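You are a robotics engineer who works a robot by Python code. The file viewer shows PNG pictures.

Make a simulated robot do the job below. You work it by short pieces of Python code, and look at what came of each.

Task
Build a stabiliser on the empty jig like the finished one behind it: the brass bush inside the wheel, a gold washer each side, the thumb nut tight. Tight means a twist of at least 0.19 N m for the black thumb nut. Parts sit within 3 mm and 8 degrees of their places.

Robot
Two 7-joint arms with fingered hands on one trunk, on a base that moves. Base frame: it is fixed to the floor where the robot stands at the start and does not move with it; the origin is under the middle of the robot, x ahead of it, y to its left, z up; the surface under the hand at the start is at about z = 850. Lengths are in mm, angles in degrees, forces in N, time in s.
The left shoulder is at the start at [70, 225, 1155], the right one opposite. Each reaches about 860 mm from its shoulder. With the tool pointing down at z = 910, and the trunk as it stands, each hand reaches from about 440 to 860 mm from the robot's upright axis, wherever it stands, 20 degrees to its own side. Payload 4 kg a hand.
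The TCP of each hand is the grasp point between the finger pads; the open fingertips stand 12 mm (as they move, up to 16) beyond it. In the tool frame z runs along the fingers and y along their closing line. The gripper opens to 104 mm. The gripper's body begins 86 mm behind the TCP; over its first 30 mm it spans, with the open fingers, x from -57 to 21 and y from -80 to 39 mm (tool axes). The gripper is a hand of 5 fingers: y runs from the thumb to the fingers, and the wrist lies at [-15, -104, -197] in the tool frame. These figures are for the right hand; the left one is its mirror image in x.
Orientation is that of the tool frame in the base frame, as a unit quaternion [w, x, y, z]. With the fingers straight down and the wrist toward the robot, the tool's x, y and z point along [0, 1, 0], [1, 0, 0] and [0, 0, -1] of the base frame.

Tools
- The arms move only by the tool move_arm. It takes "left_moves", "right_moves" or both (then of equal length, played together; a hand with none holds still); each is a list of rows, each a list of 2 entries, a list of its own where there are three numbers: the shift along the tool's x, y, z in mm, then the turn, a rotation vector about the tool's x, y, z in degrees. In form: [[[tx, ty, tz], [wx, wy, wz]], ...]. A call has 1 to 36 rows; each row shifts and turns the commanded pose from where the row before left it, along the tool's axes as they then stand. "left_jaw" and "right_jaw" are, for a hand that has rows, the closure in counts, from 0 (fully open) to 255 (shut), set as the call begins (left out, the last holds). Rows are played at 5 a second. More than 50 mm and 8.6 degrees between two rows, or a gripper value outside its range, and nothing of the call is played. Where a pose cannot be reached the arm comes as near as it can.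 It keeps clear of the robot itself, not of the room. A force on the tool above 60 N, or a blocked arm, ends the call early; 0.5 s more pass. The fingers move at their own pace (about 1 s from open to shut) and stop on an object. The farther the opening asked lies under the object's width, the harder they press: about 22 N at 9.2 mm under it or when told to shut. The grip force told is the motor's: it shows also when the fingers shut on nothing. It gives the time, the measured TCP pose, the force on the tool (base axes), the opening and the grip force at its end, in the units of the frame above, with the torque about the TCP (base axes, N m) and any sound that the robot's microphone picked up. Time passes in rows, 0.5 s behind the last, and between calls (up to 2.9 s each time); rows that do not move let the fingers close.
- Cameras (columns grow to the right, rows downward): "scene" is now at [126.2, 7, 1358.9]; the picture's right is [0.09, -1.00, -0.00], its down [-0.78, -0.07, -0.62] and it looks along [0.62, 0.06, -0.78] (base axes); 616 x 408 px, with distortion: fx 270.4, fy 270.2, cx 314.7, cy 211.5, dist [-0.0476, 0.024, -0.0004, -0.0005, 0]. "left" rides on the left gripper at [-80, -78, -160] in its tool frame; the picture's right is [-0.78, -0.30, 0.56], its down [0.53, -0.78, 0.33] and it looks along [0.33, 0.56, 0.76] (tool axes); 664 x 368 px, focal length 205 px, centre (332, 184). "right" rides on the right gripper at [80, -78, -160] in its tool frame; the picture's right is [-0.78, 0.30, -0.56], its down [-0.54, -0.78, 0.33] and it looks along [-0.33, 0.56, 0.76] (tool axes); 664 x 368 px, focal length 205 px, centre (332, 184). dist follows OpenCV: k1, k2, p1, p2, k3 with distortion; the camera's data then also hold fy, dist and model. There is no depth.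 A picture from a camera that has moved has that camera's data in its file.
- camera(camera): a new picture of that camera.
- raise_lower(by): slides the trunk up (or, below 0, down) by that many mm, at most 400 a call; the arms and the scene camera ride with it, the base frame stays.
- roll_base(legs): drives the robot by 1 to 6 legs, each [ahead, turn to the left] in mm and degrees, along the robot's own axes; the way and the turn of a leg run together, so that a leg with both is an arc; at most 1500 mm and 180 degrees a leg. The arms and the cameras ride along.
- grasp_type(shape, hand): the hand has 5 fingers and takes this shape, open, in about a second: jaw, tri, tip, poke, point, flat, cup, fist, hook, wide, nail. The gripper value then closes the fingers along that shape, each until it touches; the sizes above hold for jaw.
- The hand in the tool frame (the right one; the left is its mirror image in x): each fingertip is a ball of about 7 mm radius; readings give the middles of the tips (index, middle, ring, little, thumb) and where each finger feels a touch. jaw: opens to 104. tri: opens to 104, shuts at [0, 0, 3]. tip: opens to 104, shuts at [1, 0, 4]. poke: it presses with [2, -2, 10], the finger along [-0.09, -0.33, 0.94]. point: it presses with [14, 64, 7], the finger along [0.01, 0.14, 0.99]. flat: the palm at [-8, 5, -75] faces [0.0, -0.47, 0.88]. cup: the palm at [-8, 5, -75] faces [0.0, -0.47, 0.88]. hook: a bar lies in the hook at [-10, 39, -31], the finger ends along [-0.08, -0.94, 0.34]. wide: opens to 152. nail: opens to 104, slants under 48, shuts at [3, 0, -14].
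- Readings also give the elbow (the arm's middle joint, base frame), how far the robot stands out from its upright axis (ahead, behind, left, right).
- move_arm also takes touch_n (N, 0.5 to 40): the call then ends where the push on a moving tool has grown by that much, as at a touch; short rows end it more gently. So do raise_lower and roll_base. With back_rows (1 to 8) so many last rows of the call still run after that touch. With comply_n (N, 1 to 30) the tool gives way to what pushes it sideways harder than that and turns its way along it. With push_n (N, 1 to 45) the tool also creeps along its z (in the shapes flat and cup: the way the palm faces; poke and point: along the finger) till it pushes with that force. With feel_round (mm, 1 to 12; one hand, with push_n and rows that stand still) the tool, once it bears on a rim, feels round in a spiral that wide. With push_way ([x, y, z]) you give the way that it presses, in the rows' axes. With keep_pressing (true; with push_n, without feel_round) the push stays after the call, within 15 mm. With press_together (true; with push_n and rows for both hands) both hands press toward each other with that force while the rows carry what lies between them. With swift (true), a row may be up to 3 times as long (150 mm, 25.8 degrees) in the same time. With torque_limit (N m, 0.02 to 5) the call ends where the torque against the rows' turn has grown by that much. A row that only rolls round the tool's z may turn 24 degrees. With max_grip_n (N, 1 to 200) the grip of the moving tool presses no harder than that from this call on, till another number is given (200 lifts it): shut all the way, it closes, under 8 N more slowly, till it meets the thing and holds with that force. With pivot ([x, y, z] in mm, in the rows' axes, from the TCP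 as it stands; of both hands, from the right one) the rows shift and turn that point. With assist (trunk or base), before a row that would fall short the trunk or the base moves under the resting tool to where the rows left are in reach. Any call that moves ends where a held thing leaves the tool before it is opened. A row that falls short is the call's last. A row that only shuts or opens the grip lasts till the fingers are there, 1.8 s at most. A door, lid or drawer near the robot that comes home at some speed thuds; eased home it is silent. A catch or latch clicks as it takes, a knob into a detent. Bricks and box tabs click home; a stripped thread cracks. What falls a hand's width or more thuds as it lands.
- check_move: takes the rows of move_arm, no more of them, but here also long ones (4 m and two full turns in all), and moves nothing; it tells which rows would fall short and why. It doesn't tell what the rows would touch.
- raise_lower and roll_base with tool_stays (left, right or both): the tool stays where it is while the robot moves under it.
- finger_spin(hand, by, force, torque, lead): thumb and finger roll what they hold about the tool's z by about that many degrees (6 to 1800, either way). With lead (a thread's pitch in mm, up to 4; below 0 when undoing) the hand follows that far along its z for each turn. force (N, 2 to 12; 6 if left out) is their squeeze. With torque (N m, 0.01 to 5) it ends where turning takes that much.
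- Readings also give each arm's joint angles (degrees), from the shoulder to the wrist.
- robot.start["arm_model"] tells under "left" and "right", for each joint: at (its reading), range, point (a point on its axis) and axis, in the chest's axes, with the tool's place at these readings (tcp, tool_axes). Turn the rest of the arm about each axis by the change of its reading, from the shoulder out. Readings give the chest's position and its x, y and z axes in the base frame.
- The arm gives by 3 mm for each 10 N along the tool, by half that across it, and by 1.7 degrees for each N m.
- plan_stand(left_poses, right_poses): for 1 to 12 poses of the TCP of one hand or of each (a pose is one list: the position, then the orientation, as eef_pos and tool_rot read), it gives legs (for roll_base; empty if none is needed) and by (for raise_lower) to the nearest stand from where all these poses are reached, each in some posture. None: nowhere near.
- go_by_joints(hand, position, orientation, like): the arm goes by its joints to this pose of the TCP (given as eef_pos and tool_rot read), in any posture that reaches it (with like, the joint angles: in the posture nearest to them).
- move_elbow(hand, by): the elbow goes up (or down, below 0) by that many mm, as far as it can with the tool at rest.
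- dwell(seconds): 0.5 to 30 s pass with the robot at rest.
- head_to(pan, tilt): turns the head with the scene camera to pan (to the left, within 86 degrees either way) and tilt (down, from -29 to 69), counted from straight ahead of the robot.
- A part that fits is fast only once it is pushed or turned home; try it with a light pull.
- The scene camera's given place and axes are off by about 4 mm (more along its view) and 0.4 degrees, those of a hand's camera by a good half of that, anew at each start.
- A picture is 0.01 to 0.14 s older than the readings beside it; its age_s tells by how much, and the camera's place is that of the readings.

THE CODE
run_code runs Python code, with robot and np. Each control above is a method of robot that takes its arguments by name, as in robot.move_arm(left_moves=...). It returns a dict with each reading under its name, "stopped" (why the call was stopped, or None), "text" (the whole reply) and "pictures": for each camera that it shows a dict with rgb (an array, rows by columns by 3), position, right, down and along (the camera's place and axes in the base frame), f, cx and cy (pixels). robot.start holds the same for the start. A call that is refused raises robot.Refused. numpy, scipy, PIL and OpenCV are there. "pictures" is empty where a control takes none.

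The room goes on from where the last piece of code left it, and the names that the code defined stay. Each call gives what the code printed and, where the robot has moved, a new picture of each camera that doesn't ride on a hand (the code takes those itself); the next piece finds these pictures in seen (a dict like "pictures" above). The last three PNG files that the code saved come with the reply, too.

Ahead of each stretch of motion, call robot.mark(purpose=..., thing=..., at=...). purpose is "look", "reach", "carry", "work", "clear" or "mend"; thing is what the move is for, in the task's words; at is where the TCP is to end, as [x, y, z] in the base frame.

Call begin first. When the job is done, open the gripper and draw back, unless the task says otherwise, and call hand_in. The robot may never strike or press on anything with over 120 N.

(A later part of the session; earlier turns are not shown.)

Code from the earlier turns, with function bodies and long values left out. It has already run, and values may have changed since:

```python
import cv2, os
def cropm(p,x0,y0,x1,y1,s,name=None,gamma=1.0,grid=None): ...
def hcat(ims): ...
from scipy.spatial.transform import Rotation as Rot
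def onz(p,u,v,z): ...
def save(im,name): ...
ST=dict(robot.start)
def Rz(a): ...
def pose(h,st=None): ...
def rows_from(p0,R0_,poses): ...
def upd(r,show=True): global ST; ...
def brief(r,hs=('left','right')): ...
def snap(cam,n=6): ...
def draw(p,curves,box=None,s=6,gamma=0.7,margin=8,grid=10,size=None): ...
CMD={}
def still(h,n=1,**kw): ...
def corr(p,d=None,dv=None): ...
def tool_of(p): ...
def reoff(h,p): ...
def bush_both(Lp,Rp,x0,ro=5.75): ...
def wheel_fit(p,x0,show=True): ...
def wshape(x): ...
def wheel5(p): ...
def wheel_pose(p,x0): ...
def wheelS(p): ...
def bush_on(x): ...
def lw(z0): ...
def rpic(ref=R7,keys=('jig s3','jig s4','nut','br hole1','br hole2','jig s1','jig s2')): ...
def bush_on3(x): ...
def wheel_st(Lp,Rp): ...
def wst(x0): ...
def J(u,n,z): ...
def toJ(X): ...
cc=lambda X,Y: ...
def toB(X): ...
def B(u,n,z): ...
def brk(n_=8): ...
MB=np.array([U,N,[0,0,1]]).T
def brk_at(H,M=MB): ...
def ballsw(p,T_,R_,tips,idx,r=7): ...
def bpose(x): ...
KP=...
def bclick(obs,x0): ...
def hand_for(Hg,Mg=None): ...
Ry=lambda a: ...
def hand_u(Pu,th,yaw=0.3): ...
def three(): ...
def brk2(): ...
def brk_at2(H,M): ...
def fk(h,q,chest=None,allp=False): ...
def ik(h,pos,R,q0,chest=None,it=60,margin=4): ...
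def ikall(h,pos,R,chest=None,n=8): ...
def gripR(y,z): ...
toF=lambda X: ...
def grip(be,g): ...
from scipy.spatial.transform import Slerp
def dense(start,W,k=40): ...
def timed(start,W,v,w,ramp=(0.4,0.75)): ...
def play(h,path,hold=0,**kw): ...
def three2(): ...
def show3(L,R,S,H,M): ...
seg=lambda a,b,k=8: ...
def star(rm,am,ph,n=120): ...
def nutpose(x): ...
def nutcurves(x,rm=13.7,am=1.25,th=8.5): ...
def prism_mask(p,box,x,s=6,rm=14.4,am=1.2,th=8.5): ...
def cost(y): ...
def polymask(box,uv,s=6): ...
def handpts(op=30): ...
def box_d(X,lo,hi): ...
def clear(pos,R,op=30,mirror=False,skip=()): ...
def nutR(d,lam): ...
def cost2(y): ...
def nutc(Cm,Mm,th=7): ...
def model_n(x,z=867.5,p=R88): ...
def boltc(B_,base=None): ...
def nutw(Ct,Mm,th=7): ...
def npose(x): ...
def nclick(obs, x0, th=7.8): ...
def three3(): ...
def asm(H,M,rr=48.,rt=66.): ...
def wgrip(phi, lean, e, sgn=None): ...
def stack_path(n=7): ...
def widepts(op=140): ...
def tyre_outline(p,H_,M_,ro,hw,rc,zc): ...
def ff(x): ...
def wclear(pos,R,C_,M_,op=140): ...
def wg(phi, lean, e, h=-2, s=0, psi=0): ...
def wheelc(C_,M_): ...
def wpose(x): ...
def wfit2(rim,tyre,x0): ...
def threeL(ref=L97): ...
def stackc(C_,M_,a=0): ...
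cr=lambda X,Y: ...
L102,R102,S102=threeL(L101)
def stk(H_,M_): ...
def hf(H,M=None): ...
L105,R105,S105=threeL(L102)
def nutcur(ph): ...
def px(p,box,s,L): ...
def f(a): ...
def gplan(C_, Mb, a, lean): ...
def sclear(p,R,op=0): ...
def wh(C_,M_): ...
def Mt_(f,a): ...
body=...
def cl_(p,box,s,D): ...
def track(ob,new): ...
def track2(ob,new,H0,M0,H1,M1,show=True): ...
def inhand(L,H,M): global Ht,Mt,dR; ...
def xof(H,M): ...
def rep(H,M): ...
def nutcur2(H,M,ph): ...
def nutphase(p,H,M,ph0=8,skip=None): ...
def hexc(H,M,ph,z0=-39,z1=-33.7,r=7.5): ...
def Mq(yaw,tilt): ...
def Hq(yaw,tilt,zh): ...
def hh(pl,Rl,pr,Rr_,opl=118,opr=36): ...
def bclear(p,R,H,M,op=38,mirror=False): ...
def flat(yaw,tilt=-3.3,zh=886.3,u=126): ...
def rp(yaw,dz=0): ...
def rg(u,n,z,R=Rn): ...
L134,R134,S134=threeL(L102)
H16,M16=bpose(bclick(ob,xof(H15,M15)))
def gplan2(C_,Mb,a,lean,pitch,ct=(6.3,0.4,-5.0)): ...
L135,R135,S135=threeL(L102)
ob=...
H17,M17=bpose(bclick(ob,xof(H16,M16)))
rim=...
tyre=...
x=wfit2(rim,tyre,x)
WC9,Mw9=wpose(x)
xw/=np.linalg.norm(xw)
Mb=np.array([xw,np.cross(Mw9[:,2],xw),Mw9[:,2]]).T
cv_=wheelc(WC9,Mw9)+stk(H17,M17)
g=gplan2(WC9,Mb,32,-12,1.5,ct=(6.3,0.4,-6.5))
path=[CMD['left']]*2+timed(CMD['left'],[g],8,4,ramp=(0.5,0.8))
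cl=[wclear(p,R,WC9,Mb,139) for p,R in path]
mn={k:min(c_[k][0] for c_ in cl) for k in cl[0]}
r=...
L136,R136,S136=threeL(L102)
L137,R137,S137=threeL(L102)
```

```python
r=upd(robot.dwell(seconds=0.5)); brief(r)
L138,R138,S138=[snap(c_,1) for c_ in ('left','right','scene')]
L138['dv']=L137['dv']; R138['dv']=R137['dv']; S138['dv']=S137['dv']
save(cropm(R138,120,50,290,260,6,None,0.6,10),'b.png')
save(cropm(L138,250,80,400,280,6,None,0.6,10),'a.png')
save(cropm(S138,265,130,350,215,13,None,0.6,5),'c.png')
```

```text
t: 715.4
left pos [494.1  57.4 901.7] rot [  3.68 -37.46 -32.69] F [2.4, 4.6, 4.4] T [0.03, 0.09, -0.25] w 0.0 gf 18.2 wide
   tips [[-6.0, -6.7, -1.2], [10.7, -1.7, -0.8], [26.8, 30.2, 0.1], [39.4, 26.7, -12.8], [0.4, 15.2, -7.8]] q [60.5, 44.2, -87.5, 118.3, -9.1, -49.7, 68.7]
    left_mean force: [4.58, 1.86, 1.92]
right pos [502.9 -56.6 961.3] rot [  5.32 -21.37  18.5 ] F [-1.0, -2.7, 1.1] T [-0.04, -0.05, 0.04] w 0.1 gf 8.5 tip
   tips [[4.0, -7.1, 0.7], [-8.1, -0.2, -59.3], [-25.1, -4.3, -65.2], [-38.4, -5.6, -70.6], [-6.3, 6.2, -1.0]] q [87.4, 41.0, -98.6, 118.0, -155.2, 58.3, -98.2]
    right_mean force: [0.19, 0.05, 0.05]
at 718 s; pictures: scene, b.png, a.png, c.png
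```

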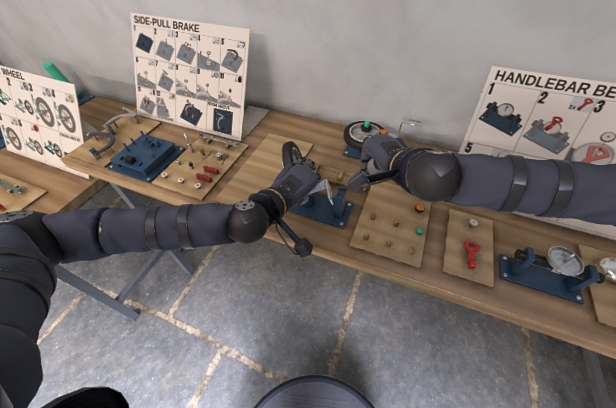

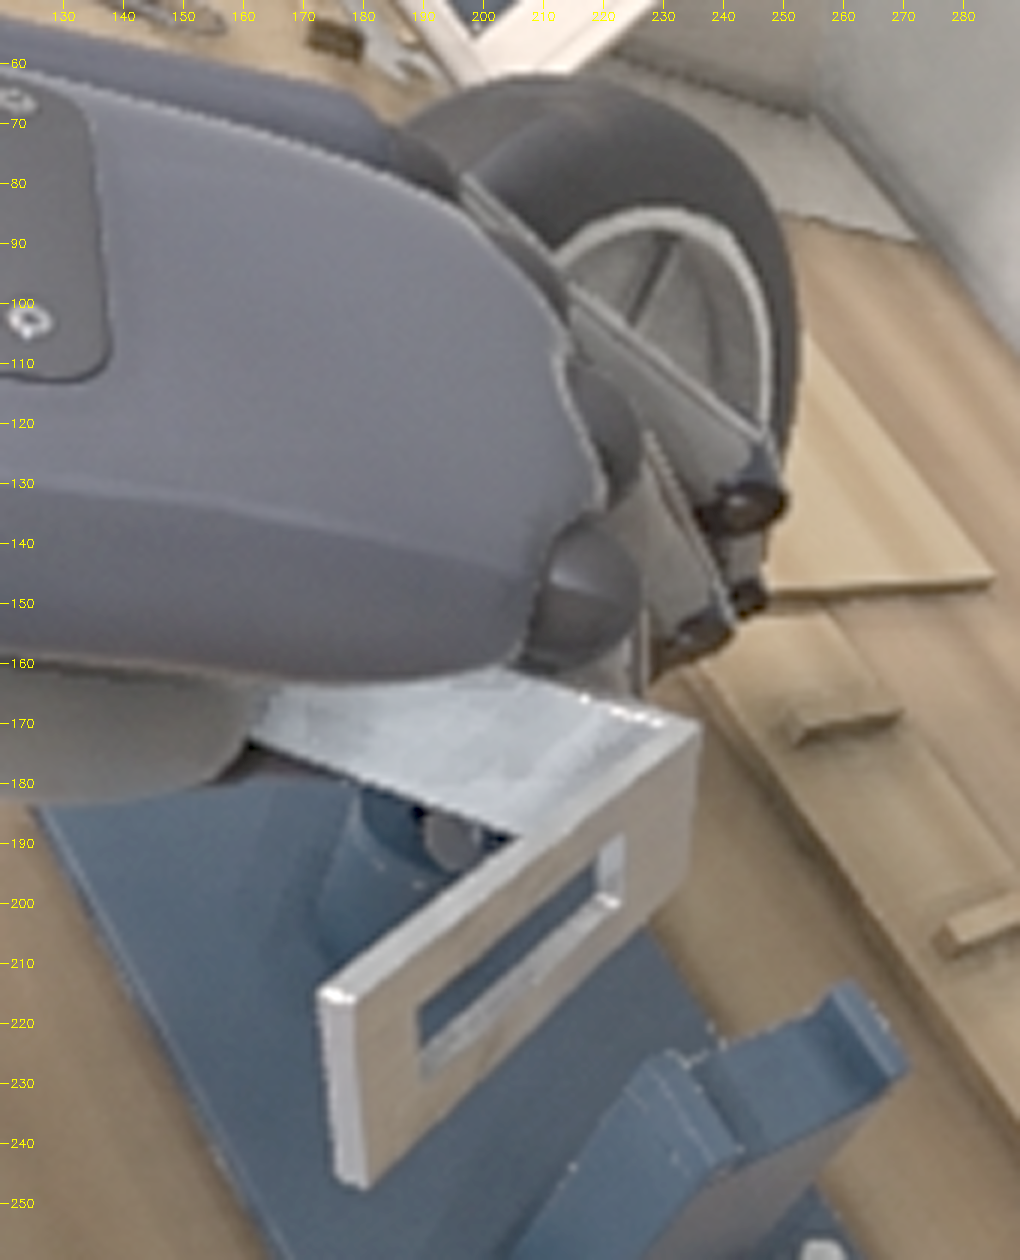

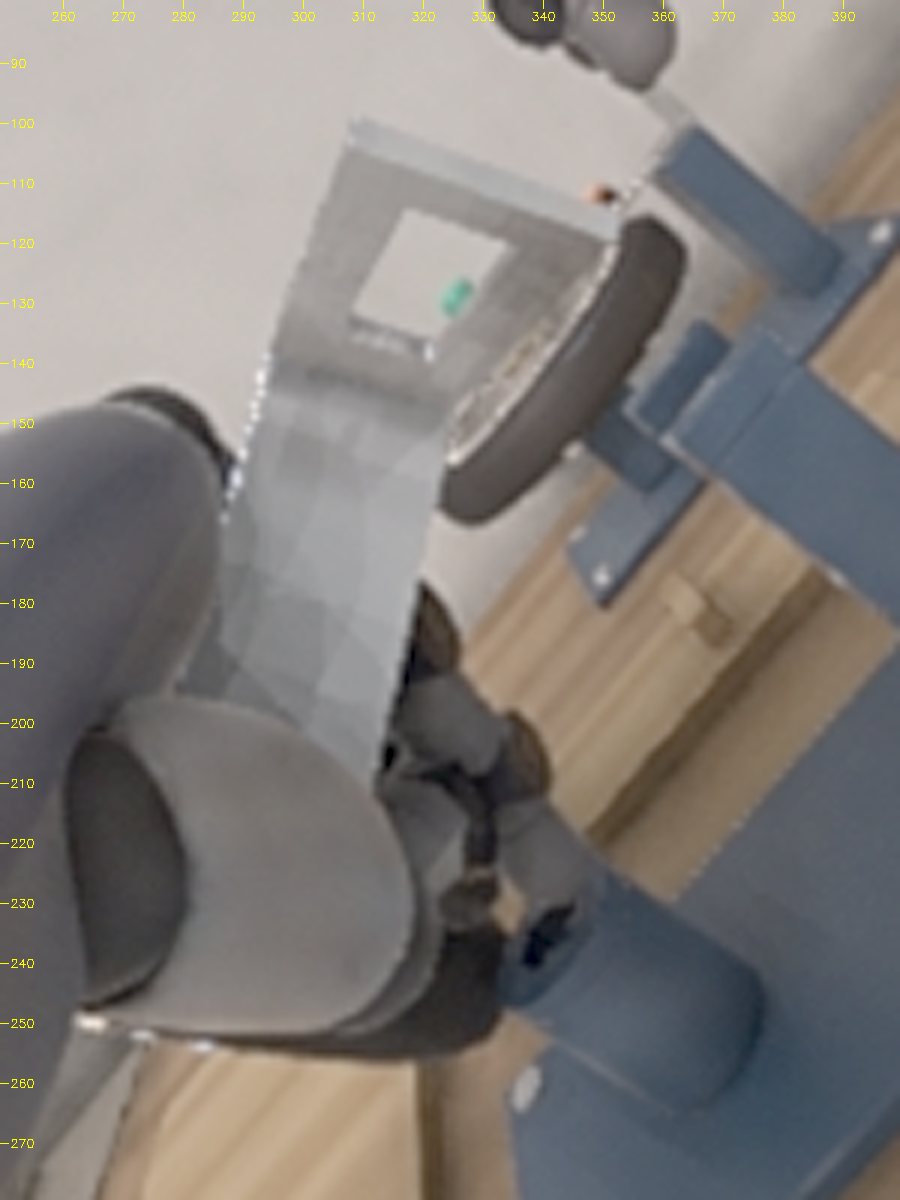

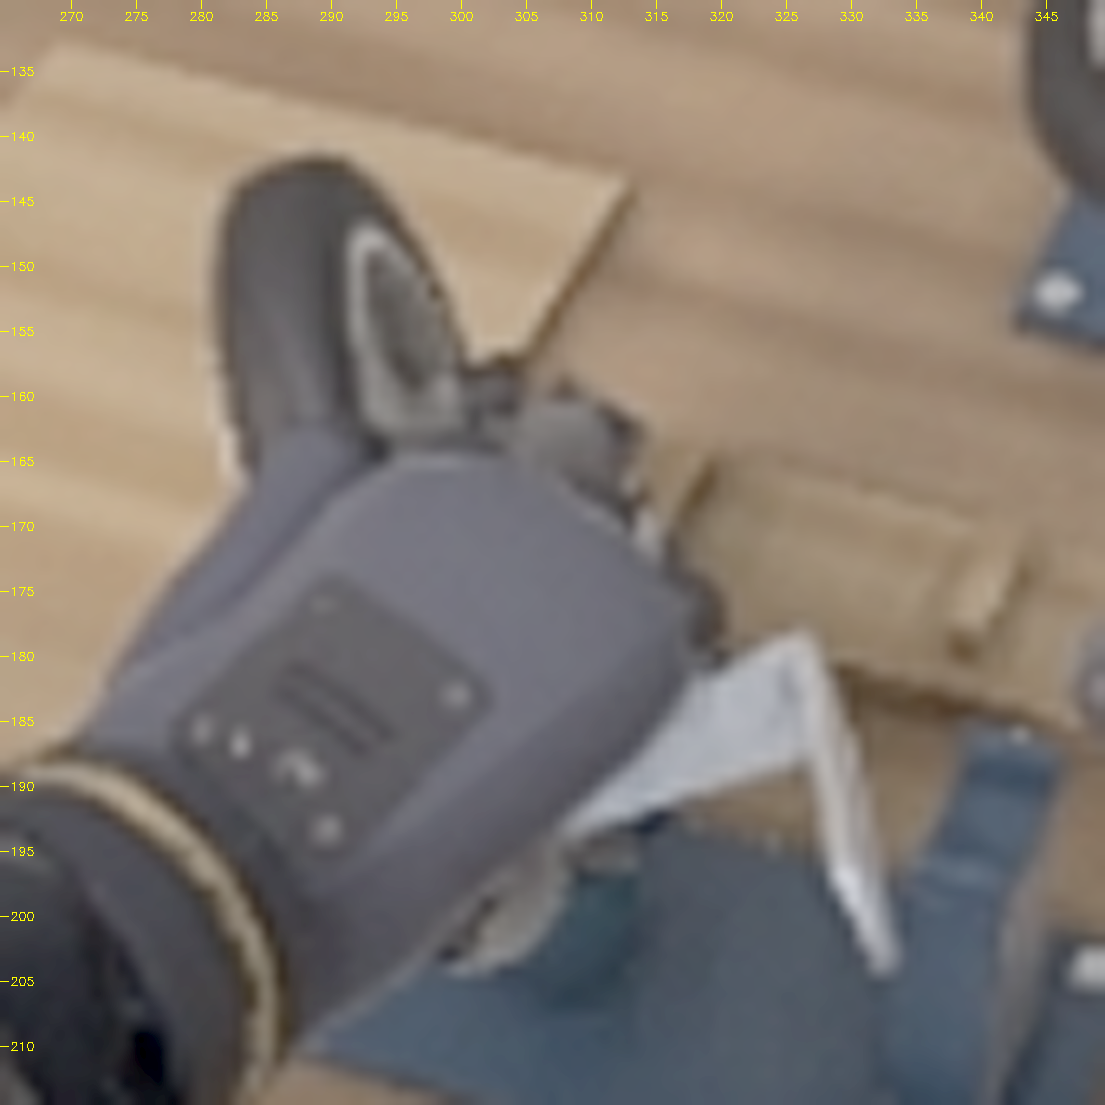

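```python
KP.update(emi=(140.3,-12,52),epi=(140.3,12,52))
ob=cl_(R138,(120,50),6,dict(tm=(700,722),tp=(688,890),em=(355,997),ep=(367,1187),emi=(318,990),epi=(335,1178)))\
  +cl_(L138,(250,80),6,dict(em=(356,118),emi=(349,143),epi=(612,243)))\
  +cl_(S138,(265,130),13,dict(tm=(805,630),ep=(895,965)))
M0=np.array([[-0.9,-0.1,0.4],[-0.4,0,-0.9],[0.1,-1,0]]).T; M0=Rot.from_matrix(M0).as_matrix()
H18,M18=bpose(bclick(ob,xof(np.array([520,100,920.]),M0))); rep(H18,M18); print(H18,M18)
tyre=px(R138,(120,50),6,[(400,125),(470,83),(560,73),(670,108),(755,190),(798,300),(797,420)])+px(S138,(265,130),13,[(218,380),(215,260),(245,180),(320,157),(400,205),(455,320)])+px(L138,(250,80),6,[(200,1045),(330,1056),(440,1055),(495,1020)])
rim=px(R138,(120,50),6,[(560,255),(610,222),(670,213),(730,240),(762,320),(765,410)])+px(S138,(265,130),13,[(355,300),(365,235),(400,255),(440,330),(362,390)])
C0=H18-M18[:,2]*18.5
x=wfit2(rim,tyre,list(C0)+list(np.degrees(Rot.align_vectors([M18[:,2]],[[0,0,1]])[0].as_rotvec()[:2])))
WCa,Mwa=wpose(x); print('wheel',WCa,toJ(WCa),'axis',Mwa[:,2],'H in wheel',(H18-WCa)@Mwa,'lowest',WCa[2]-61*np.sqrt(1-Mwa[2,2]**2))
T_,R_=tool_of(L138); print('tool',T_)
print('in left tool: H',np.round(R_.T@(H18-T_),1),[np.round(R_.T@(H18+M18@np.array(k)-T_),1).tolist() for k in ((0,0,22),(45,0,0),(89.5,12,0),(89.5,-12,0),(89.5,12,55),(89.5,-12,55),(140,0,53))])
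cv_=wheelc(WCa,Mwa)+stk(H18,M18)
save(draw(R138,cv_,box=(120,50,290,260),s=6),'b.png')
save(draw(L138,cv_,box=(220,80,400,280),s=6),'a.png')
save(draw(S138,cv_,box=(265,130,350,215),s=12),'c.png')
```

```text
click fit [540.28, 86.15, 937.65, -64.27, 36.3, -57.03] [ 0.   1.9 -0.5 -0.3 -0.4  0.4  0.2  0.1  0.  -0.5  0.3 -0.2 -0.1 -0.9 -0.3  0.3  0.4  0.3  0.5 -0.3  0.2 -0.5]
H [-30.49  40.68 937.65] rot [-64.27  36.3  -57.03] head [-63.01  23.67 924.47] bar [  2.14 -31.24 941.13]
[540.28  86.15 937.65] [[-0.98  0.01  0.19]
 [-0.18 -0.34 -0.92]
 [ 0.06 -0.94  0.34]]
[536.76 104.87 932.04  69.83   9.68] [ 0.5 -0.   0.4  0.2 -0.3 -1.4 -1.6  0.2  0.5  0.6  0.8  0.1  0.6  0.1  0.6 -0.5 -1.3  0.8  1.   1.1  1.6  0.  -0.4 -0.1 -0.1 -1.1 -1.4  0.3]
wheel [536.76 104.87 932.04] [-47.5   32.13 932.04] axis [ 0.13 -0.93  0.33] H in wheel [ 1.05 -0.93 19.8 ] lowest 874.5415959015761
tool [493.14  58.19 900.18]
in left tool: H [55.  36.8 -5.2] [[41.6, 54.2, -6.3], [27.5, 13.9, -32.5], [-5.7, -12.8, -49.9], [6.3, -4.7, -69.0], [-39.3, 30.7, -52.6], [-27.2, 38.8, -71.6], [-62.9, 7.5, -92.6]]
at 718 s; pictures: b.png, a.png, c.png
```

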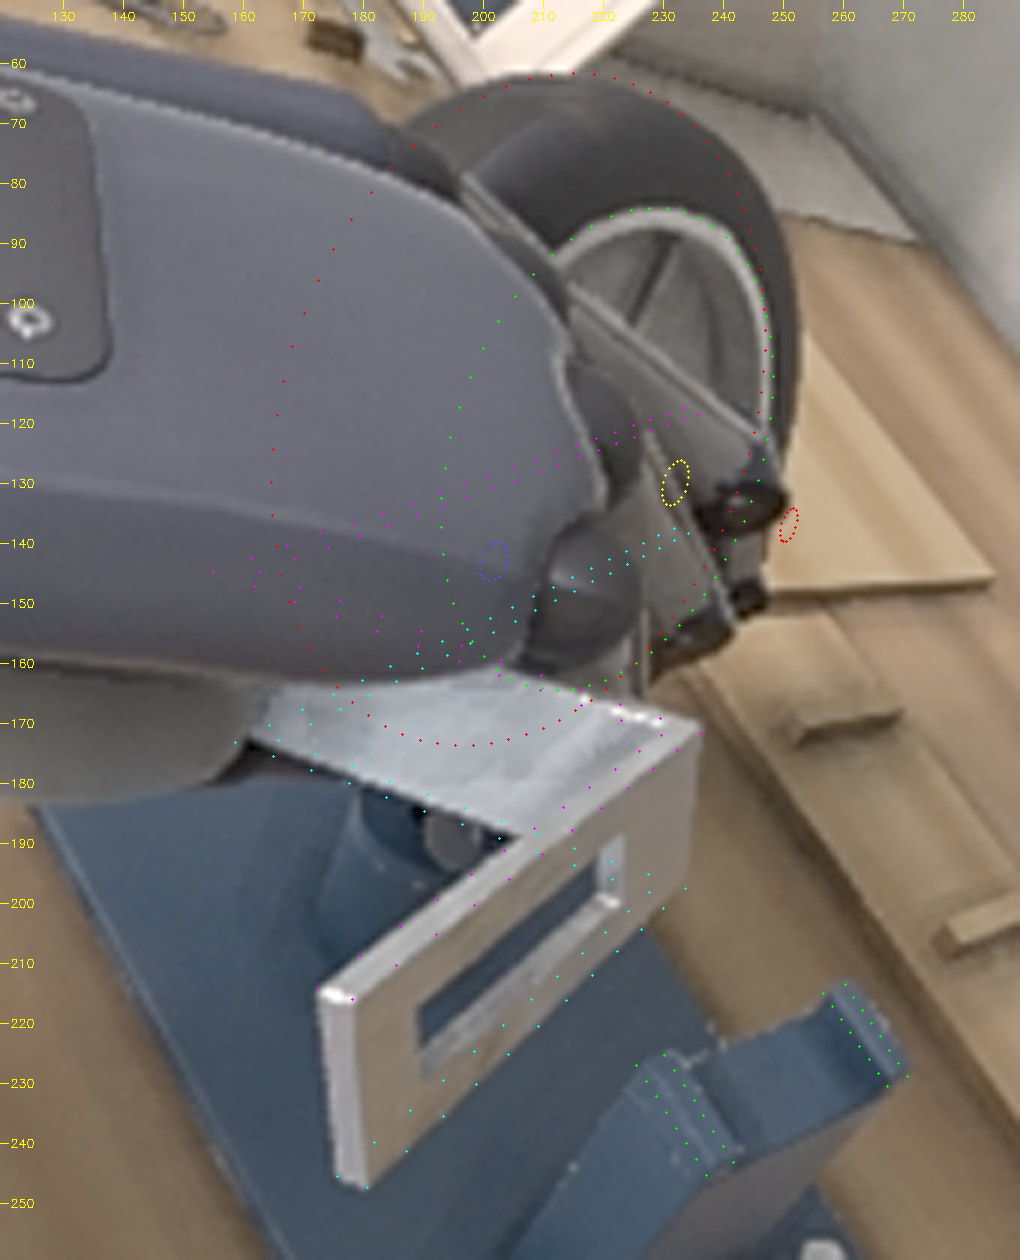

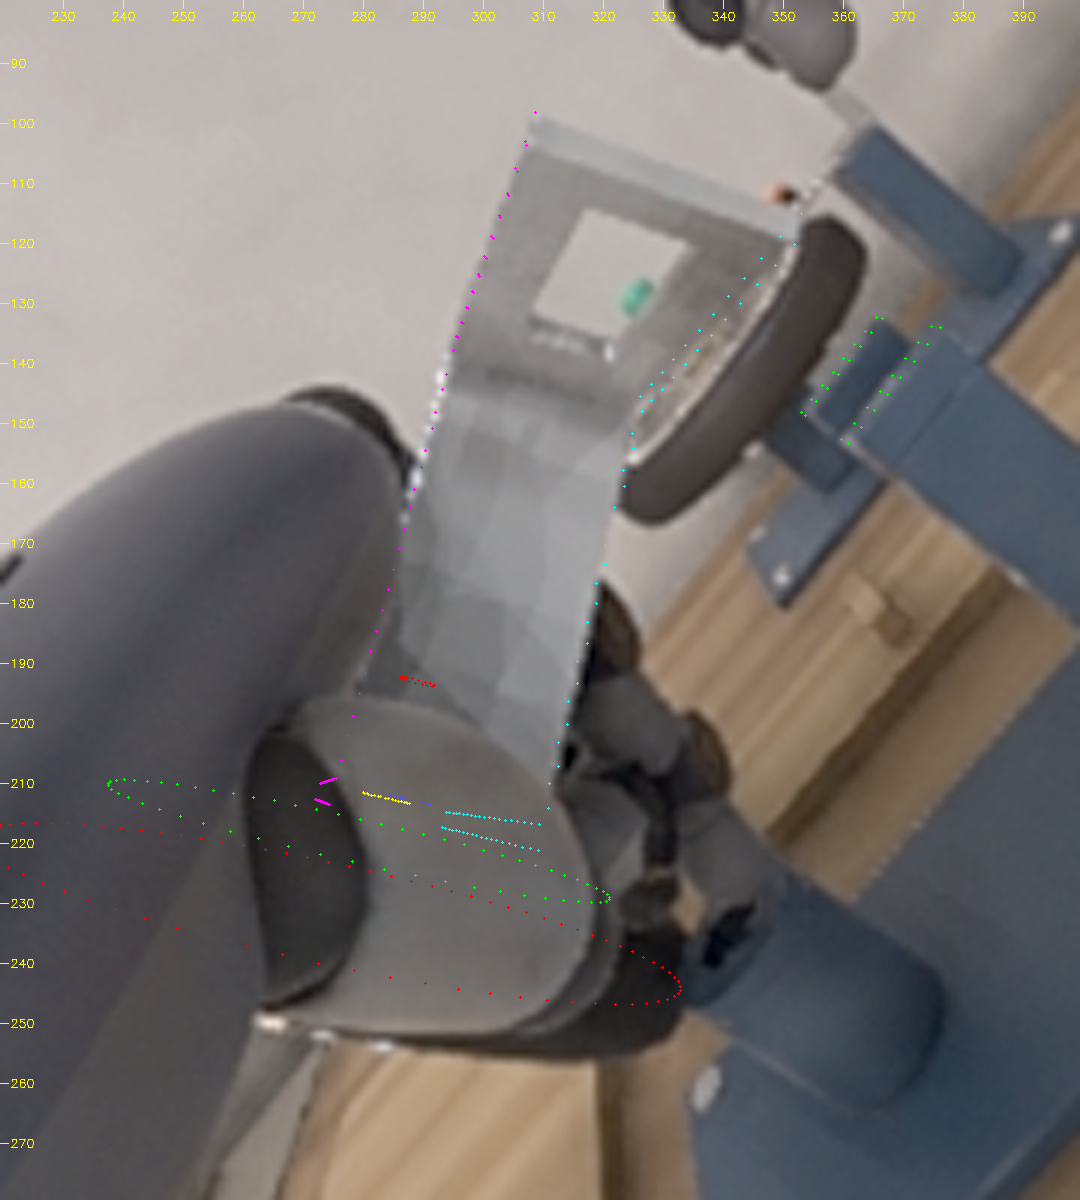

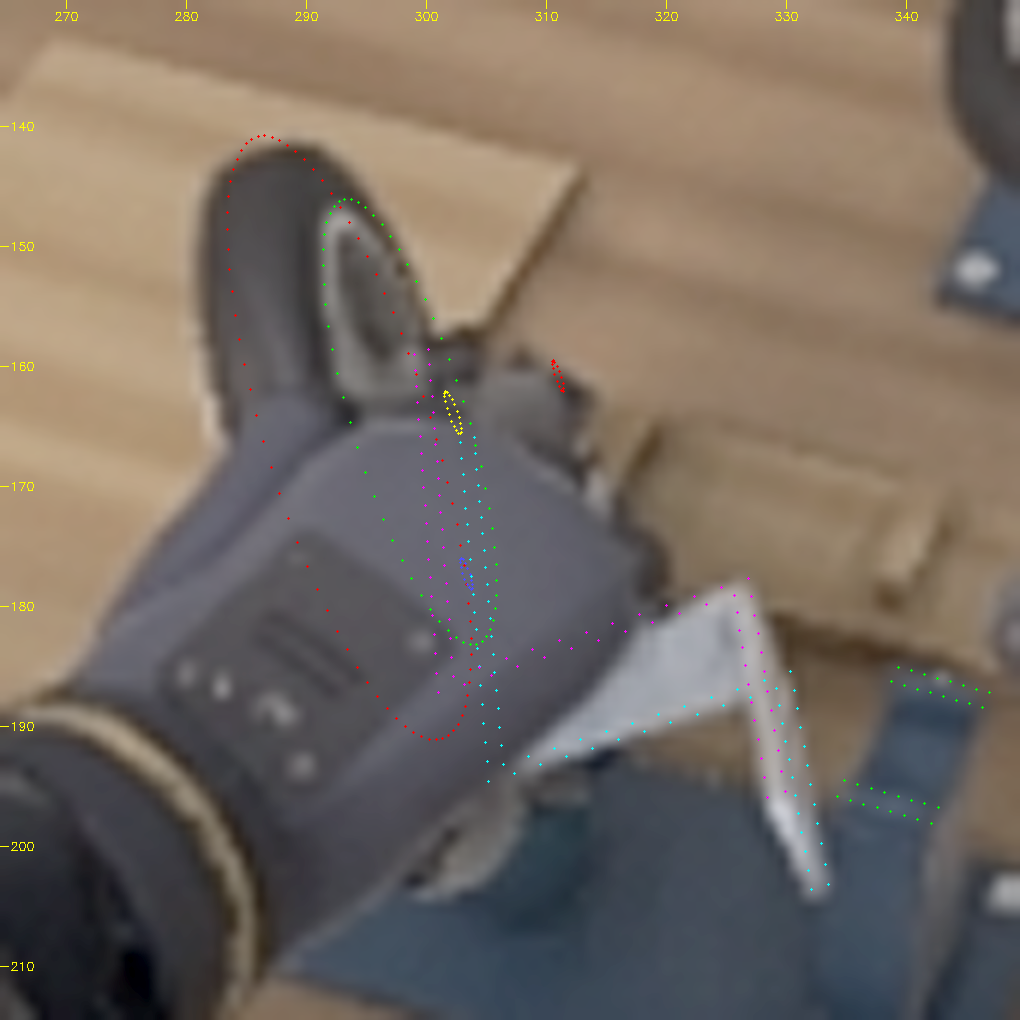

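```python
q=corr(S137)
print('left board corners',[np.round(toJ(onz(q,u,v,857)),0).tolist() for u,v in ((268.3,132.8),(312.8,143),(213.5,199))])
q0=corr(S105); print([np.round(toJ(onz(q0,u,v,857)),0).tolist() for u,v in ((217.5,203.5),(267.3,219.8))], 'brake board',[np.round(toJ(onz(q,u,v,857)),0).tolist() for u,v in ((248,143.5),(200,199))],'bench edge',[np.round(toJ(onz(q0,u,v,850)),0).tolist() for u,v in ((200,211),(300,246))])
reoff('left',L138); T_,R_=tool_of(L138); dR=CMD['left'][1]@R_.T
Ht=R_.T@(H18-T_); Mt=R_.T@M18; Ct=R_.T@(WCa-T_); Mwt=R_.T@Mwa
axt=Mwt[:,2]; print('axis in tool',axt,'up in tool now',R_.T@[0,0,1],'Ct',Ct)
def lowt(up): 
    c_=up@axt; return Ct@up-(52.5*np.sqrt(1-c_**2)+2.3*abs(c_)+8.5)
res=[]
for az in np.arange(0,360,5):
    for el in np.arange(5,80,5):
        up=np.array([np.sin(np.radians(el))*np.cos(np.radians(az)),np.sin(np.radians(el))*np.sin(np.radians(az)),-np.cos(np.radians(el))])
        lo=lowt(up); out=[]
        for op in (10,60,100):
            S_=widepts(144).copy(); o=op/2
            S_[[0,1,5,6,7,8,9],1]-=72-o; S_[[0,1,5,6,7,8],2]+=13; S_[[2,10],1]-=(72-o)*0.8; S_[3,1]-=(72-o)*.45; S_[[11,12],1]+=72-o; S_[[11,12],2]+=13; S_[13,1]+=(72-o)*.8; S_[[2,10,13],2]+=8; S_[14,1]+=(72-o)*.45
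            out.append(float((S_[:,:3]@up-S_[:,3]).min()-lo))
        res.append((np.degrees(np.arccos(up@axt)),az,el,*out,np.degrees(np.arcsin(up@Mt[:,0]))))
res=np.array(res)
for lim in (4,10):
    ok=res[(res[:,3]>lim)&(res[:,5]>lim-4)]; print(np.round(ok[ok[:,0].argsort()][:8],1))
```

```text
left board corners [[-227.0, 218.0, 857.0], [-77.0, 221.0, 857.0], [-226.0, -79.0, 857.0]]
[[-220.0, -77.0, 857.0], [-76.0, -76.0, 857.0]] brake board [[-259.0, 148.0, 857.0], [-258.0, -91.0, 857.0]] bench edge [[-252.0, -111.0, 850.0], [25.0, -111.0, 850.0]]
tool [493.14  58.19 900.18] reading [494.1  57.4 901.7] rot err [ 0.29 -0.27 -0.3 ]
axis in tool [-0.65  0.76 -0.08] up in tool now [ 0.23  0.56 -0.8 ] Ct [67.85 21.64 -5.04]
[[ 17.9 140.   70.    6.7   6.7   6.7  19.9]
 [ 20.5 130.   65.    5.7   5.7   2.3  15. ]
 [ 20.8 145.   70.   19.9  19.9  19.9  23.8]
 [ 20.9 135.   65.   15.8  15.8  10.9  18.8]
 [ 21.7 150.   75.   15.3  15.3  15.3  25. ]
 [ 22.4 140.   65.   27.2  27.2  20.4  22.6]
 [ 24.4 150.   70.   33.9  33.9  33.9  27.8]
 [ 24.7 145.   65.   39.6  39.6  30.5  26.5]]
[[ 20.8 145.   70.   19.9  19.9  19.9  23.8]
 [ 20.9 135.   65.   15.8  15.8  10.9  18.8]
 [ 21.7 150.   75.   15.3  15.3  15.3  25. ]
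 [ 22.4 140.   65.   27.2  27.2  20.4  22.6]
 [ 24.4 150.   70.   33.9  33.9  33.9  27.8]
 [ 24.7 145.   65.   39.6  39.6  30.5  26.5]
 [ 25.5 130.   60.   27.2  19.5   6.2  17.8]
 [ 25.8 135.   60.   36.8  26.7  14.5  21.5]]
at 718 s; pictures: none, as the robot has not moved
```

```python
up=np.array([np.sin(np.radians(67))*np.cos(np.radians(141)),np.sin(np.radians(67))*np.sin(np.radians(141)),-np.cos(np.radians(67))])
p0,R0=CMD['left']
Rr=Rot.align_vectors([[0,0,1]],[R0@up])[0].as_matrix()@R0
def stackpts(p,R):
    Rm=dR.T@R; br=np.array([(u,n,z) for u,z in [(u,0) for u in np.linspace(0,91,8)]+[(90,z) for z in np.linspace(0,55,5)]+[(u,54) for u in np.linspace(90,140,5)] for n in (-12,12)])
    return np.vstack([p+Rm@Ct+body[:336]@(Rm@Mwt).T,p+Rm@Ht+br@(Rm@Mt).T])
BX={'post':([70,-17,855],[88,18,926]),'ped':([-14,-14,855],[14,14,888]),'plate':([-50,-39,800],[100,41,855]),'bench':([-900,-111,800],[900,900,850]),'lboard':([-227,-78,800],[-76,221,857]),'bboard':([-65,89,800],[118,130,867]),'brake':([-500,-95,800],[-258,150,900]),'model':([0,183,850],[135,315,950])}
def envc(X,r=0): 
    Xj=np.array([toJ(x) for x in X]); return {k:round(float((box_d(Xj,lo,hi)-r).min()),1) for k,(lo,hi) in BX.items()}
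def shut(op):
    S_=widepts(144).copy(); o=op/2
    S_[[0,1,5,6,7,8,9],1]-=72-o; S_[[0,1,5,6,7,8],2]+=13; S_[[2,10],1]-=(72-o)*0.8; S_[3,1]-=(72-o)*.45; S_[[11,12],1]+=72-o; S_[[11,12],2]+=13; S_[13,1]+=(72-o)*.8; S_[[2,10,13],2]+=8; S_[14,1]+=(72-o)*.45
    return S_
for dy in (-30,-15,0,15,30):
    R1=Rz(dy)@Rr; C1=J(-148,45,857-lowt(up)+Ct@up+8); p1=C1-R1@Ct
    sl=Slerp([0,1],Rot.from_matrix([R0,R1]))
    W=[(p0+[0,6,26],R0),(0.45*p0+0.55*p1+[0,0,30],sl(0.55).as_matrix()),(p1+[0,0,10],sl(0.97).as_matrix()),(p1,R1)]
    path=timed(CMD['left'],W,12,4.5,ramp=(0.25,0.5,0.75))
    t=robot.check_move(left_moves=rows_from(*CMD['left'],path))['text']
    bx_=R1@Mt[:,0]; print(dy,len(path),'p1',np.round(p1),'toolz',np.round(R1[:,2],2),'bracket az',round(np.degrees(np.arctan2(bx_[1],bx_[0]))),t[:130].replace('\n',' '))
    cs=[envc(stackpts(p,R)) for p,R in path]; S_=shut(10); ch=[envc(p+S_[:,:3]@R.T,S_[:,3]) for p,R in path[2:]]
    print('    stack',{k:min(c_[k] for c_ in cs) for k in cs[0]},'\n    hand',{k:min(c_[k] for c_ in ch) for k in cs[0]})
```

```text
-30 21 p1 [517. 180. 928.] toolz [-0.03 -0.92 -0.39] bracket az 146 every row is in reach left fingertips at the last pose, as now bent (base frame): [[507.0, 181.0, 928.0], [520.0, 185.0, 919.0], [
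    stack {'post': 29.2, 'ped': 4.5, 'plate': 22.4, 'bench': 15.8, 'lboard': 8.8, 'bboard': 27.7, 'brake': 51.9, 'model': 115.6} 
    hand {'post': 45.5, 'ped': 10.7, 'plate': 43.7, 'bench': 38.3, 'lboard': 48.4, 'bboard': 82.0, 'brake': -2.2, 'model': 157.7}
-15 20 p1 [523. 165. 928.] toolz [ 0.21 -0.9  -0.39] bracket az 161 every row is in reach left fingertips at the last pose, as now bent (base frame): [[513.0, 164.0, 928.0], [528.0, 170.0, 919.0], [
    stack {'post': 29.2, 'ped': 4.5, 'plate': 22.4, 'bench': 16.0, 'lboard': 9.0, 'bboard': 27.7, 'brake': 50.5, 'model': 115.6} 
    hand {'post': 45.5, 'ped': 10.7, 'plate': 43.7, 'bench': 48.7, 'lboard': 47.9, 'bboard': 82.0, 'brake': 17.3, 'model': 157.7}
0 20 p1 [534. 152. 928.] toolz [ 0.43 -0.81 -0.39] bracket az 176 every row is in reach left fingertips at the last pose, as now bent (base frame): [[525.0, 148.0, 929.0], [536.0, 159.0, 919.0], [
    stack {'post': 29.2, 'ped': 4.5, 'plate': 22.4, 'bench': 16.1, 'lboard': 9.1, 'bboard': 27.7, 'brake': 49.3, 'model': 115.6} 
    hand {'post': 45.3, 'ped': 10.3, 'plate': 43.3, 'bench': 48.3, 'lboard': 49.0, 'bboard': 80.5, 'brake': 55.9, 'model': 156.9}
15 20 p1 [547. 143. 928.] toolz [ 0.63 -0.67 -0.39] bracket az -169 every row is in reach left fingertips at the last pose, as now bent (base frame): [[540.0, 136.0, 929.0], [548.0, 149.0, 918.0], [
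    stack {'post': 29.2, 'ped': 4.5, 'plate': 22.4, 'bench': 16.1, 'lboard': 9.1, 'bboard': 27.7, 'brake': 48.6, 'model': 115.6} 
    hand {'post': 45.5, 'ped': 10.7, 'plate': 43.7, 'bench': 48.7, 'lboard': 49.0, 'bboard': 73.4, 'brake': 83.8, 'model': 150.7}
30 21 p1 [562. 137. 928.] toolz [ 0.78 -0.49 -0.39] bracket az -154 every row is in reach left fingertips at the last pose, as now bent (base frame): [[556.0, 129.0, 928.0], [560.0, 142.0, 919.0], [
    stack {'post': 29.2, 'ped': 4.5, 'plate': 22.4, 'bench': 16.1, 'lboard': 9.1, 'bboard': 27.7, 'brake': 48.1, 'model': 115.6} 
    hand {'post': 45.5, 'ped': 10.7, 'plate': 43.7, 'bench': 48.7, 'lboard': 49.0, 'bboard': 60.8, 'brake': 101.0, 'model': 140.9}
at 724 s; pictures: scene
```

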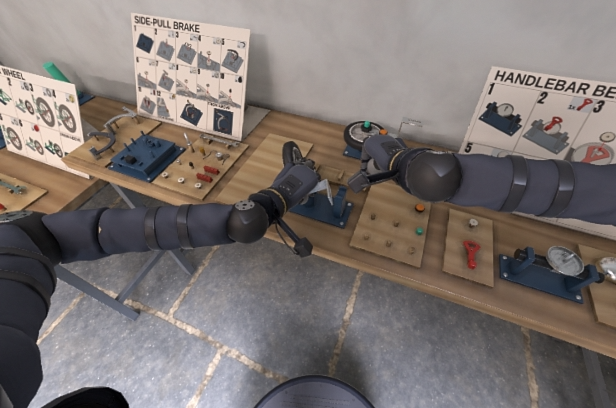

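```python
import inspect
L,R,S=snap('left'),snap('right'),snap('scene')
```

```text
at 740 s; pictures: none, as the robot has not moved
```

```python
p0,R0=CMD['left']
X=stackpts(p0,R0)
save(hcat([draw(S,[X],size=700,margin=25),draw(L,[X],size=700,margin=25)]),'a.png')
save(cv2.resize(R['rgb'],None,fx=2,fy=2,interpolation=cv2.INTER_CUBIC),'b.png')
save(cv2.resize(S['rgb'],None,fx=2,fy=2,interpolation=cv2.INTER_CUBIC),'c.png')
print(CMD['left'],pose('left'),up,Ct,Ht)
```

```text
(array([493.14,  58.19, 900.18]), array([[ 0.48,  0.65,  0.59],
       [ 0.85, -0.51, -0.12],
       [ 0.23,  0.56, -0.8 ]])) (array([494.1,  57.4, 901.7]), array([[ 0.48,  0.65,  0.59],
       [ 0.85, -0.52, -0.12],
       [ 0.23,  0.56, -0.8 ]])) [-0.72  0.58 -0.39] [67.85 21.64 -5.04] [55.02 36.8  -5.21]
at 740 s; pictures: a.png, b.png, c.png
```

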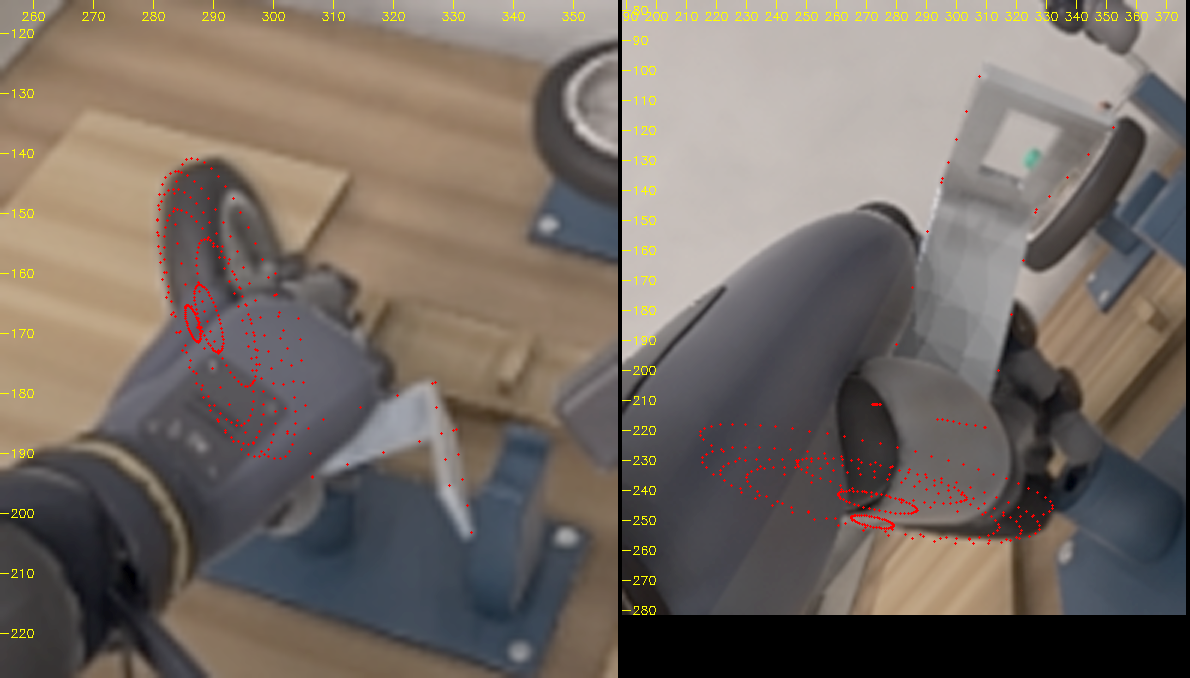

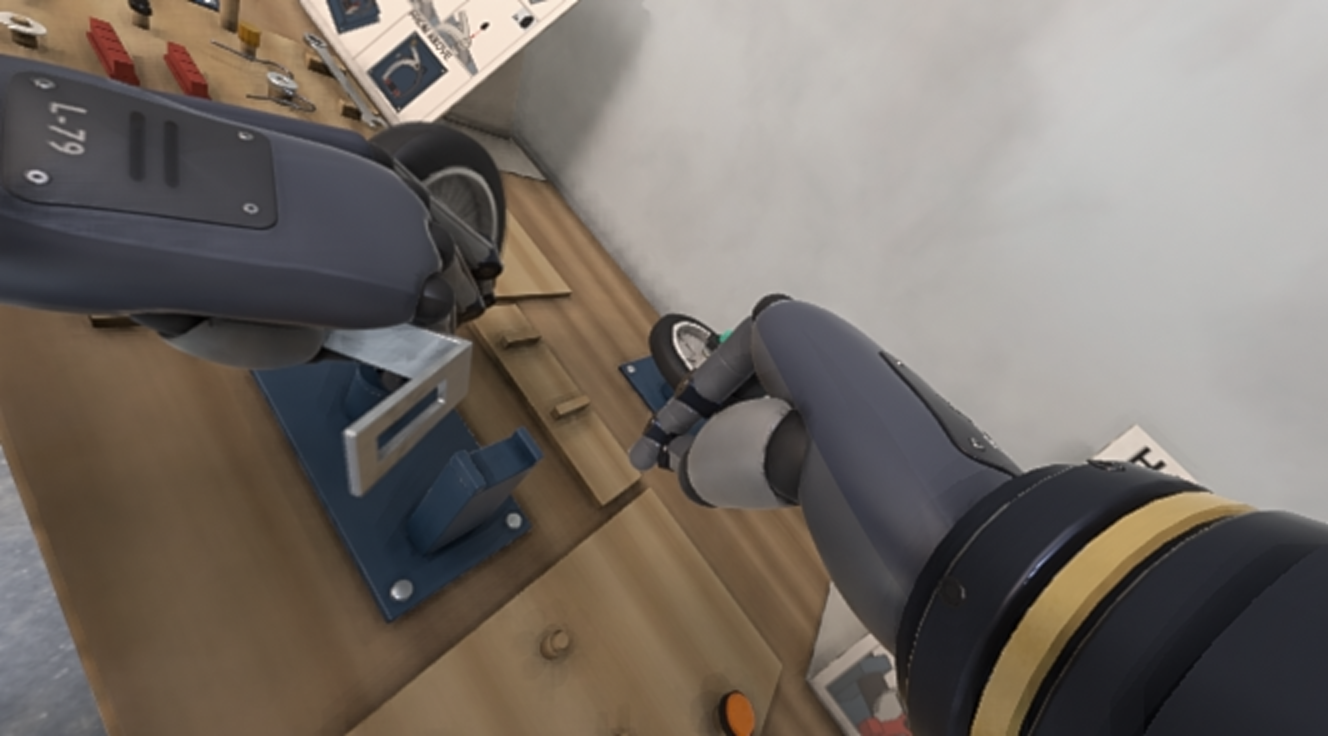

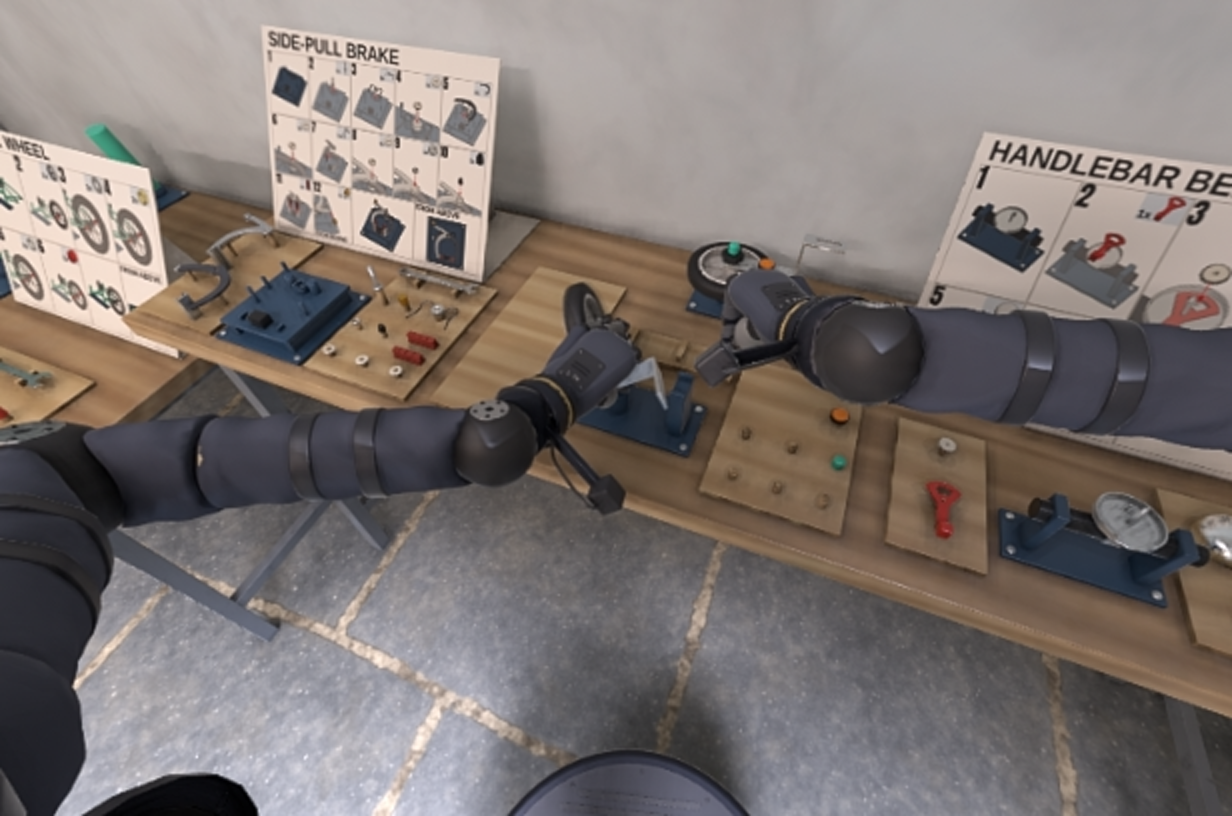

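```python
p0,R0=CMD['left']
print('Rr',Rr, 'upworld',Rr@up)
def sl(Ra,Rb,f): return Slerp([0,1],Rot.from_matrix([Ra,Rb]))(f).as_matrix()
for dy in (15,30,40,50):
    R1=Rz(dy)@Rr; C1=J(-148,45,857-lowt(up)+Ct@up+8); p1=C1-R1@Ct
    Wp=[(p0+[0,6,26],R0),(0.45*p0+0.55*p1+[0,0,30],sl(R0,R1,.55)),(p1+[0,0,10],sl(R0,R1,.97)),(p1,R1)]
    path=timed(CMD['left'],Wp,12,4.5)
    t=robot.check_move(left_moves=rows_from(*CMD['left'],path))['text']
    Mb=dR.T@R1@Mt; az=np.degrees(np.arctan2(Mb[1,0],Mb[0,0]))
    print(dy,len(path),p1,'C1',C1,'az',round(az),'axis',Mb[:,2],t[:150])
    mn={}
    for p,R_ in path[3:]:
        a=envc(stackpts(p,R_)); S_=shut(10); b=envc(p+S_[:,:3]@R_.T,S_[:,3])
        for k in a: mn[k]=min(mn.get(k,1e9),a[k]); mn['h'+k]=min(mn.get('h'+k,1e9),b[k])
    print('   ',mn)
    print('    wrist',p1+R1@[15,-104,-197],'cam',p1+R1@[-80,-78,-160],'toolz',R1[:,2])
print(BX)
```

```text
Rr [[ 0.41  0.8   0.43]
 [ 0.56  0.15 -0.81]
 [-0.72  0.58 -0.39]] upworld [-0.  0.  1.]
15 19 [546.99 142.73 928.49] C1 [576.9  197.9  894.46] az -170 axis [ 0.39 -0.09  0.91] every row is in reach
left fingertips at the last pose, as now bent (base frame): [[539.0, 136.0, 929.0], [547.0, 149.0, 919.0], [575.0, 170.0, 926.0]
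    {'post': 59.5, 'hpost': 55.6, 'ped': 24.3, 'hped': 21.1, 'plate': 45.0, 'hplate': 54.1, 'bench': 16.1, 'hbench': 52.6, 'lboard': 9.1, 'hlboard': 49.0, 'bboard': 37.8, 'hbboard': 73.4, 'brake': 48.6, 'hbrake': 83.8, 'model': 122.3, 'hmodel': 150.7}
    wrist [350.51 248.6  934.49] cam [ 368.86  170.93 1003.05] toolz [ 0.63 -0.67 -0.39]
30 20 [562.29 136.86 928.49] C1 [576.9  197.9  894.46] az -155 axis [0.4  0.01 0.92] every row is in reach
left fingertips at the last pose, as now bent (base frame): [[557.0, 130.0, 928.0], [561.0, 142.0, 918.0], [583.0, 170.0, 926.0]
    {'post': 58.5, 'hpost': 55.3, 'ped': 24.4, 'hped': 21.0, 'plate': 45.7, 'hplate': 53.9, 'bench': 16.1, 'hbench': 51.3, 'lboard': 9.1, 'hlboard': 49.0, 'bboard': 39.5, 'hbboard': 60.8, 'brake': 48.5, 'hbrake': 101.0, 'model': 122.7, 'hmodel': 140.9}
    wrist [345.1  188.28 934.49] cam [ 382.93  118.01 1003.05] toolz [ 0.78 -0.49 -0.39]
40 21 [573.11 135.25 928.49] C1 [576.9  197.9  894.46] az -145 axis [0.39 0.08 0.92] every row is in reach
left fingertips at the last pose, as now bent (base frame): [[568.0, 127.0, 929.0], [570.0, 142.0, 919.0], [587.0, 173.0, 927.0]
    {'post': 57.7, 'hpost': 55.1, 'ped': 24.5, 'hped': 20.9, 'plate': 45.9, 'hplate': 52.0, 'bench': 16.1, 'hbench': 48.1, 'lboard': 9.1, 'hlboard': 46.9, 'bboard': 40.4, 'hbboard': 53.8, 'brake': 48.7, 'hbrake': 112.8, 'model': 123.0, 'hmodel': 135.0}
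    wrist [350.29 148.17 934.49] cam [ 399.75   85.54 1003.05] toolz [ 0.85 -0.34 -0.39]
50 22 [584.04 135.54 928.49] C1 [576.9  197.9  894.46] az -135 axis [0.37 0.15 0.92] every row is in reach
left fingertips at the last pose, as now bent (base frame): [[581.0, 126.0, 929.0], [579.0, 141.0, 918.0], [591.0, 174.0, 926.0]
    {'post': 57.2, 'hpost': 55.1, 'ped': 24.7, 'hped': 20.8, 'plate': 46.1, 'hplate': 52.0, 'bench': 16.1, 'hbench': 40.3, 'lboard': 9.1, 'hlboard': 49.0, 'bboard': 41.6, 'hbboard': 49.8, 'brake': 48.8, 'hbrake': 124.4, 'model': 123.3, 'hmodel': 130.4}
    wrist [362.37 109.57 934.49] cam [ 421.95   56.48 1003.05] toolz [ 0.9  -0.19 -0.39]
{'post': ([70, -17, 855], [88, 18, 926]), 'ped': ([-14, -14, 855], [14, 14, 888]), 'plate': ([-50, -39, 800], [100, 41, 855]), 'bench': ([-900, -111, 800], [900, 900, 850]), 'lboard': ([-227, -78, 800], [-76, 221, 857]), 'bboard': ([-65, 89, 800], [118, 130, 867]), 'brake': ([-500, -95, 800], [-258, 150, 900]), 'model': ([0, 183, 850], [135, 315, 950])}
at 746 s; pictures: scene
```

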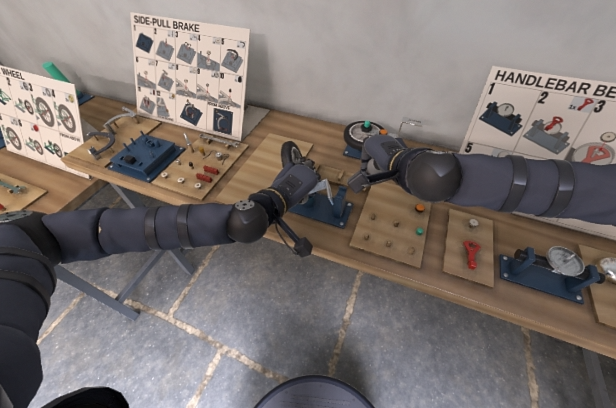

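```python
dy=40
R1=Rz(dy)@Rr; C1=J(-148,45,857-lowt(up)+Ct@up+8); p1=C1-R1@Ct
Wp=[(p0+[0,6,26],R0),(0.45*p0+0.55*p1+[0,0,30],sl(R0,R1,.55)),(p1+[0,0,10],sl(R0,R1,.97)),(p1,R1)]
path=timed(CMD['left'],Wp,12,4.5)
robot.mark(purpose="mend",thing="wheel stack",at=[float(x) for x in p1])
r=play('left',path)
L,R,S=snap('left'),snap('right'),snap('scene')
p,R_=CMD['left']; X=stackpts(p,R_)
save(hcat([draw(S,[X],size=700,margin=25),draw(R,[X],size=700,margin=25)]),'a.png')
save(cv2.resize(L['rgb'],None,fx=2,fy=2,interpolation=cv2.INTER_CUBIC),'b.png')
```

```text
stopped: None
t: 751.9 | left joints allow a turn about the tool's z of: [170.0, -150.0]
left pos [571.6 133.3 926.9] rot [-40.37 -54.24  25.21] F [1.7, -1.2, -2.7] T [-0.42, 0.16, -0.06] w 0.8 gf 22.4 wide
   tips [[-4.7, -7.5, -2.9], [11.0, -3.3, -2.5], [24.8, 31.1, 0.1], [42.7, 27.0, -12.2], [0.8, 17.2, -9.0]] q [34.0, 34.7, -61.2, 103.9, -45.8, -62.2, 135.2]
    left_touch: [-, -, -, [42.6, 29.2, -12.7], [-5.5, -16.9, -56.0]]
   meas-cmd [-1.51 -1.95 -1.59]
at 765 s; pictures: scene, a.png, b.png
```

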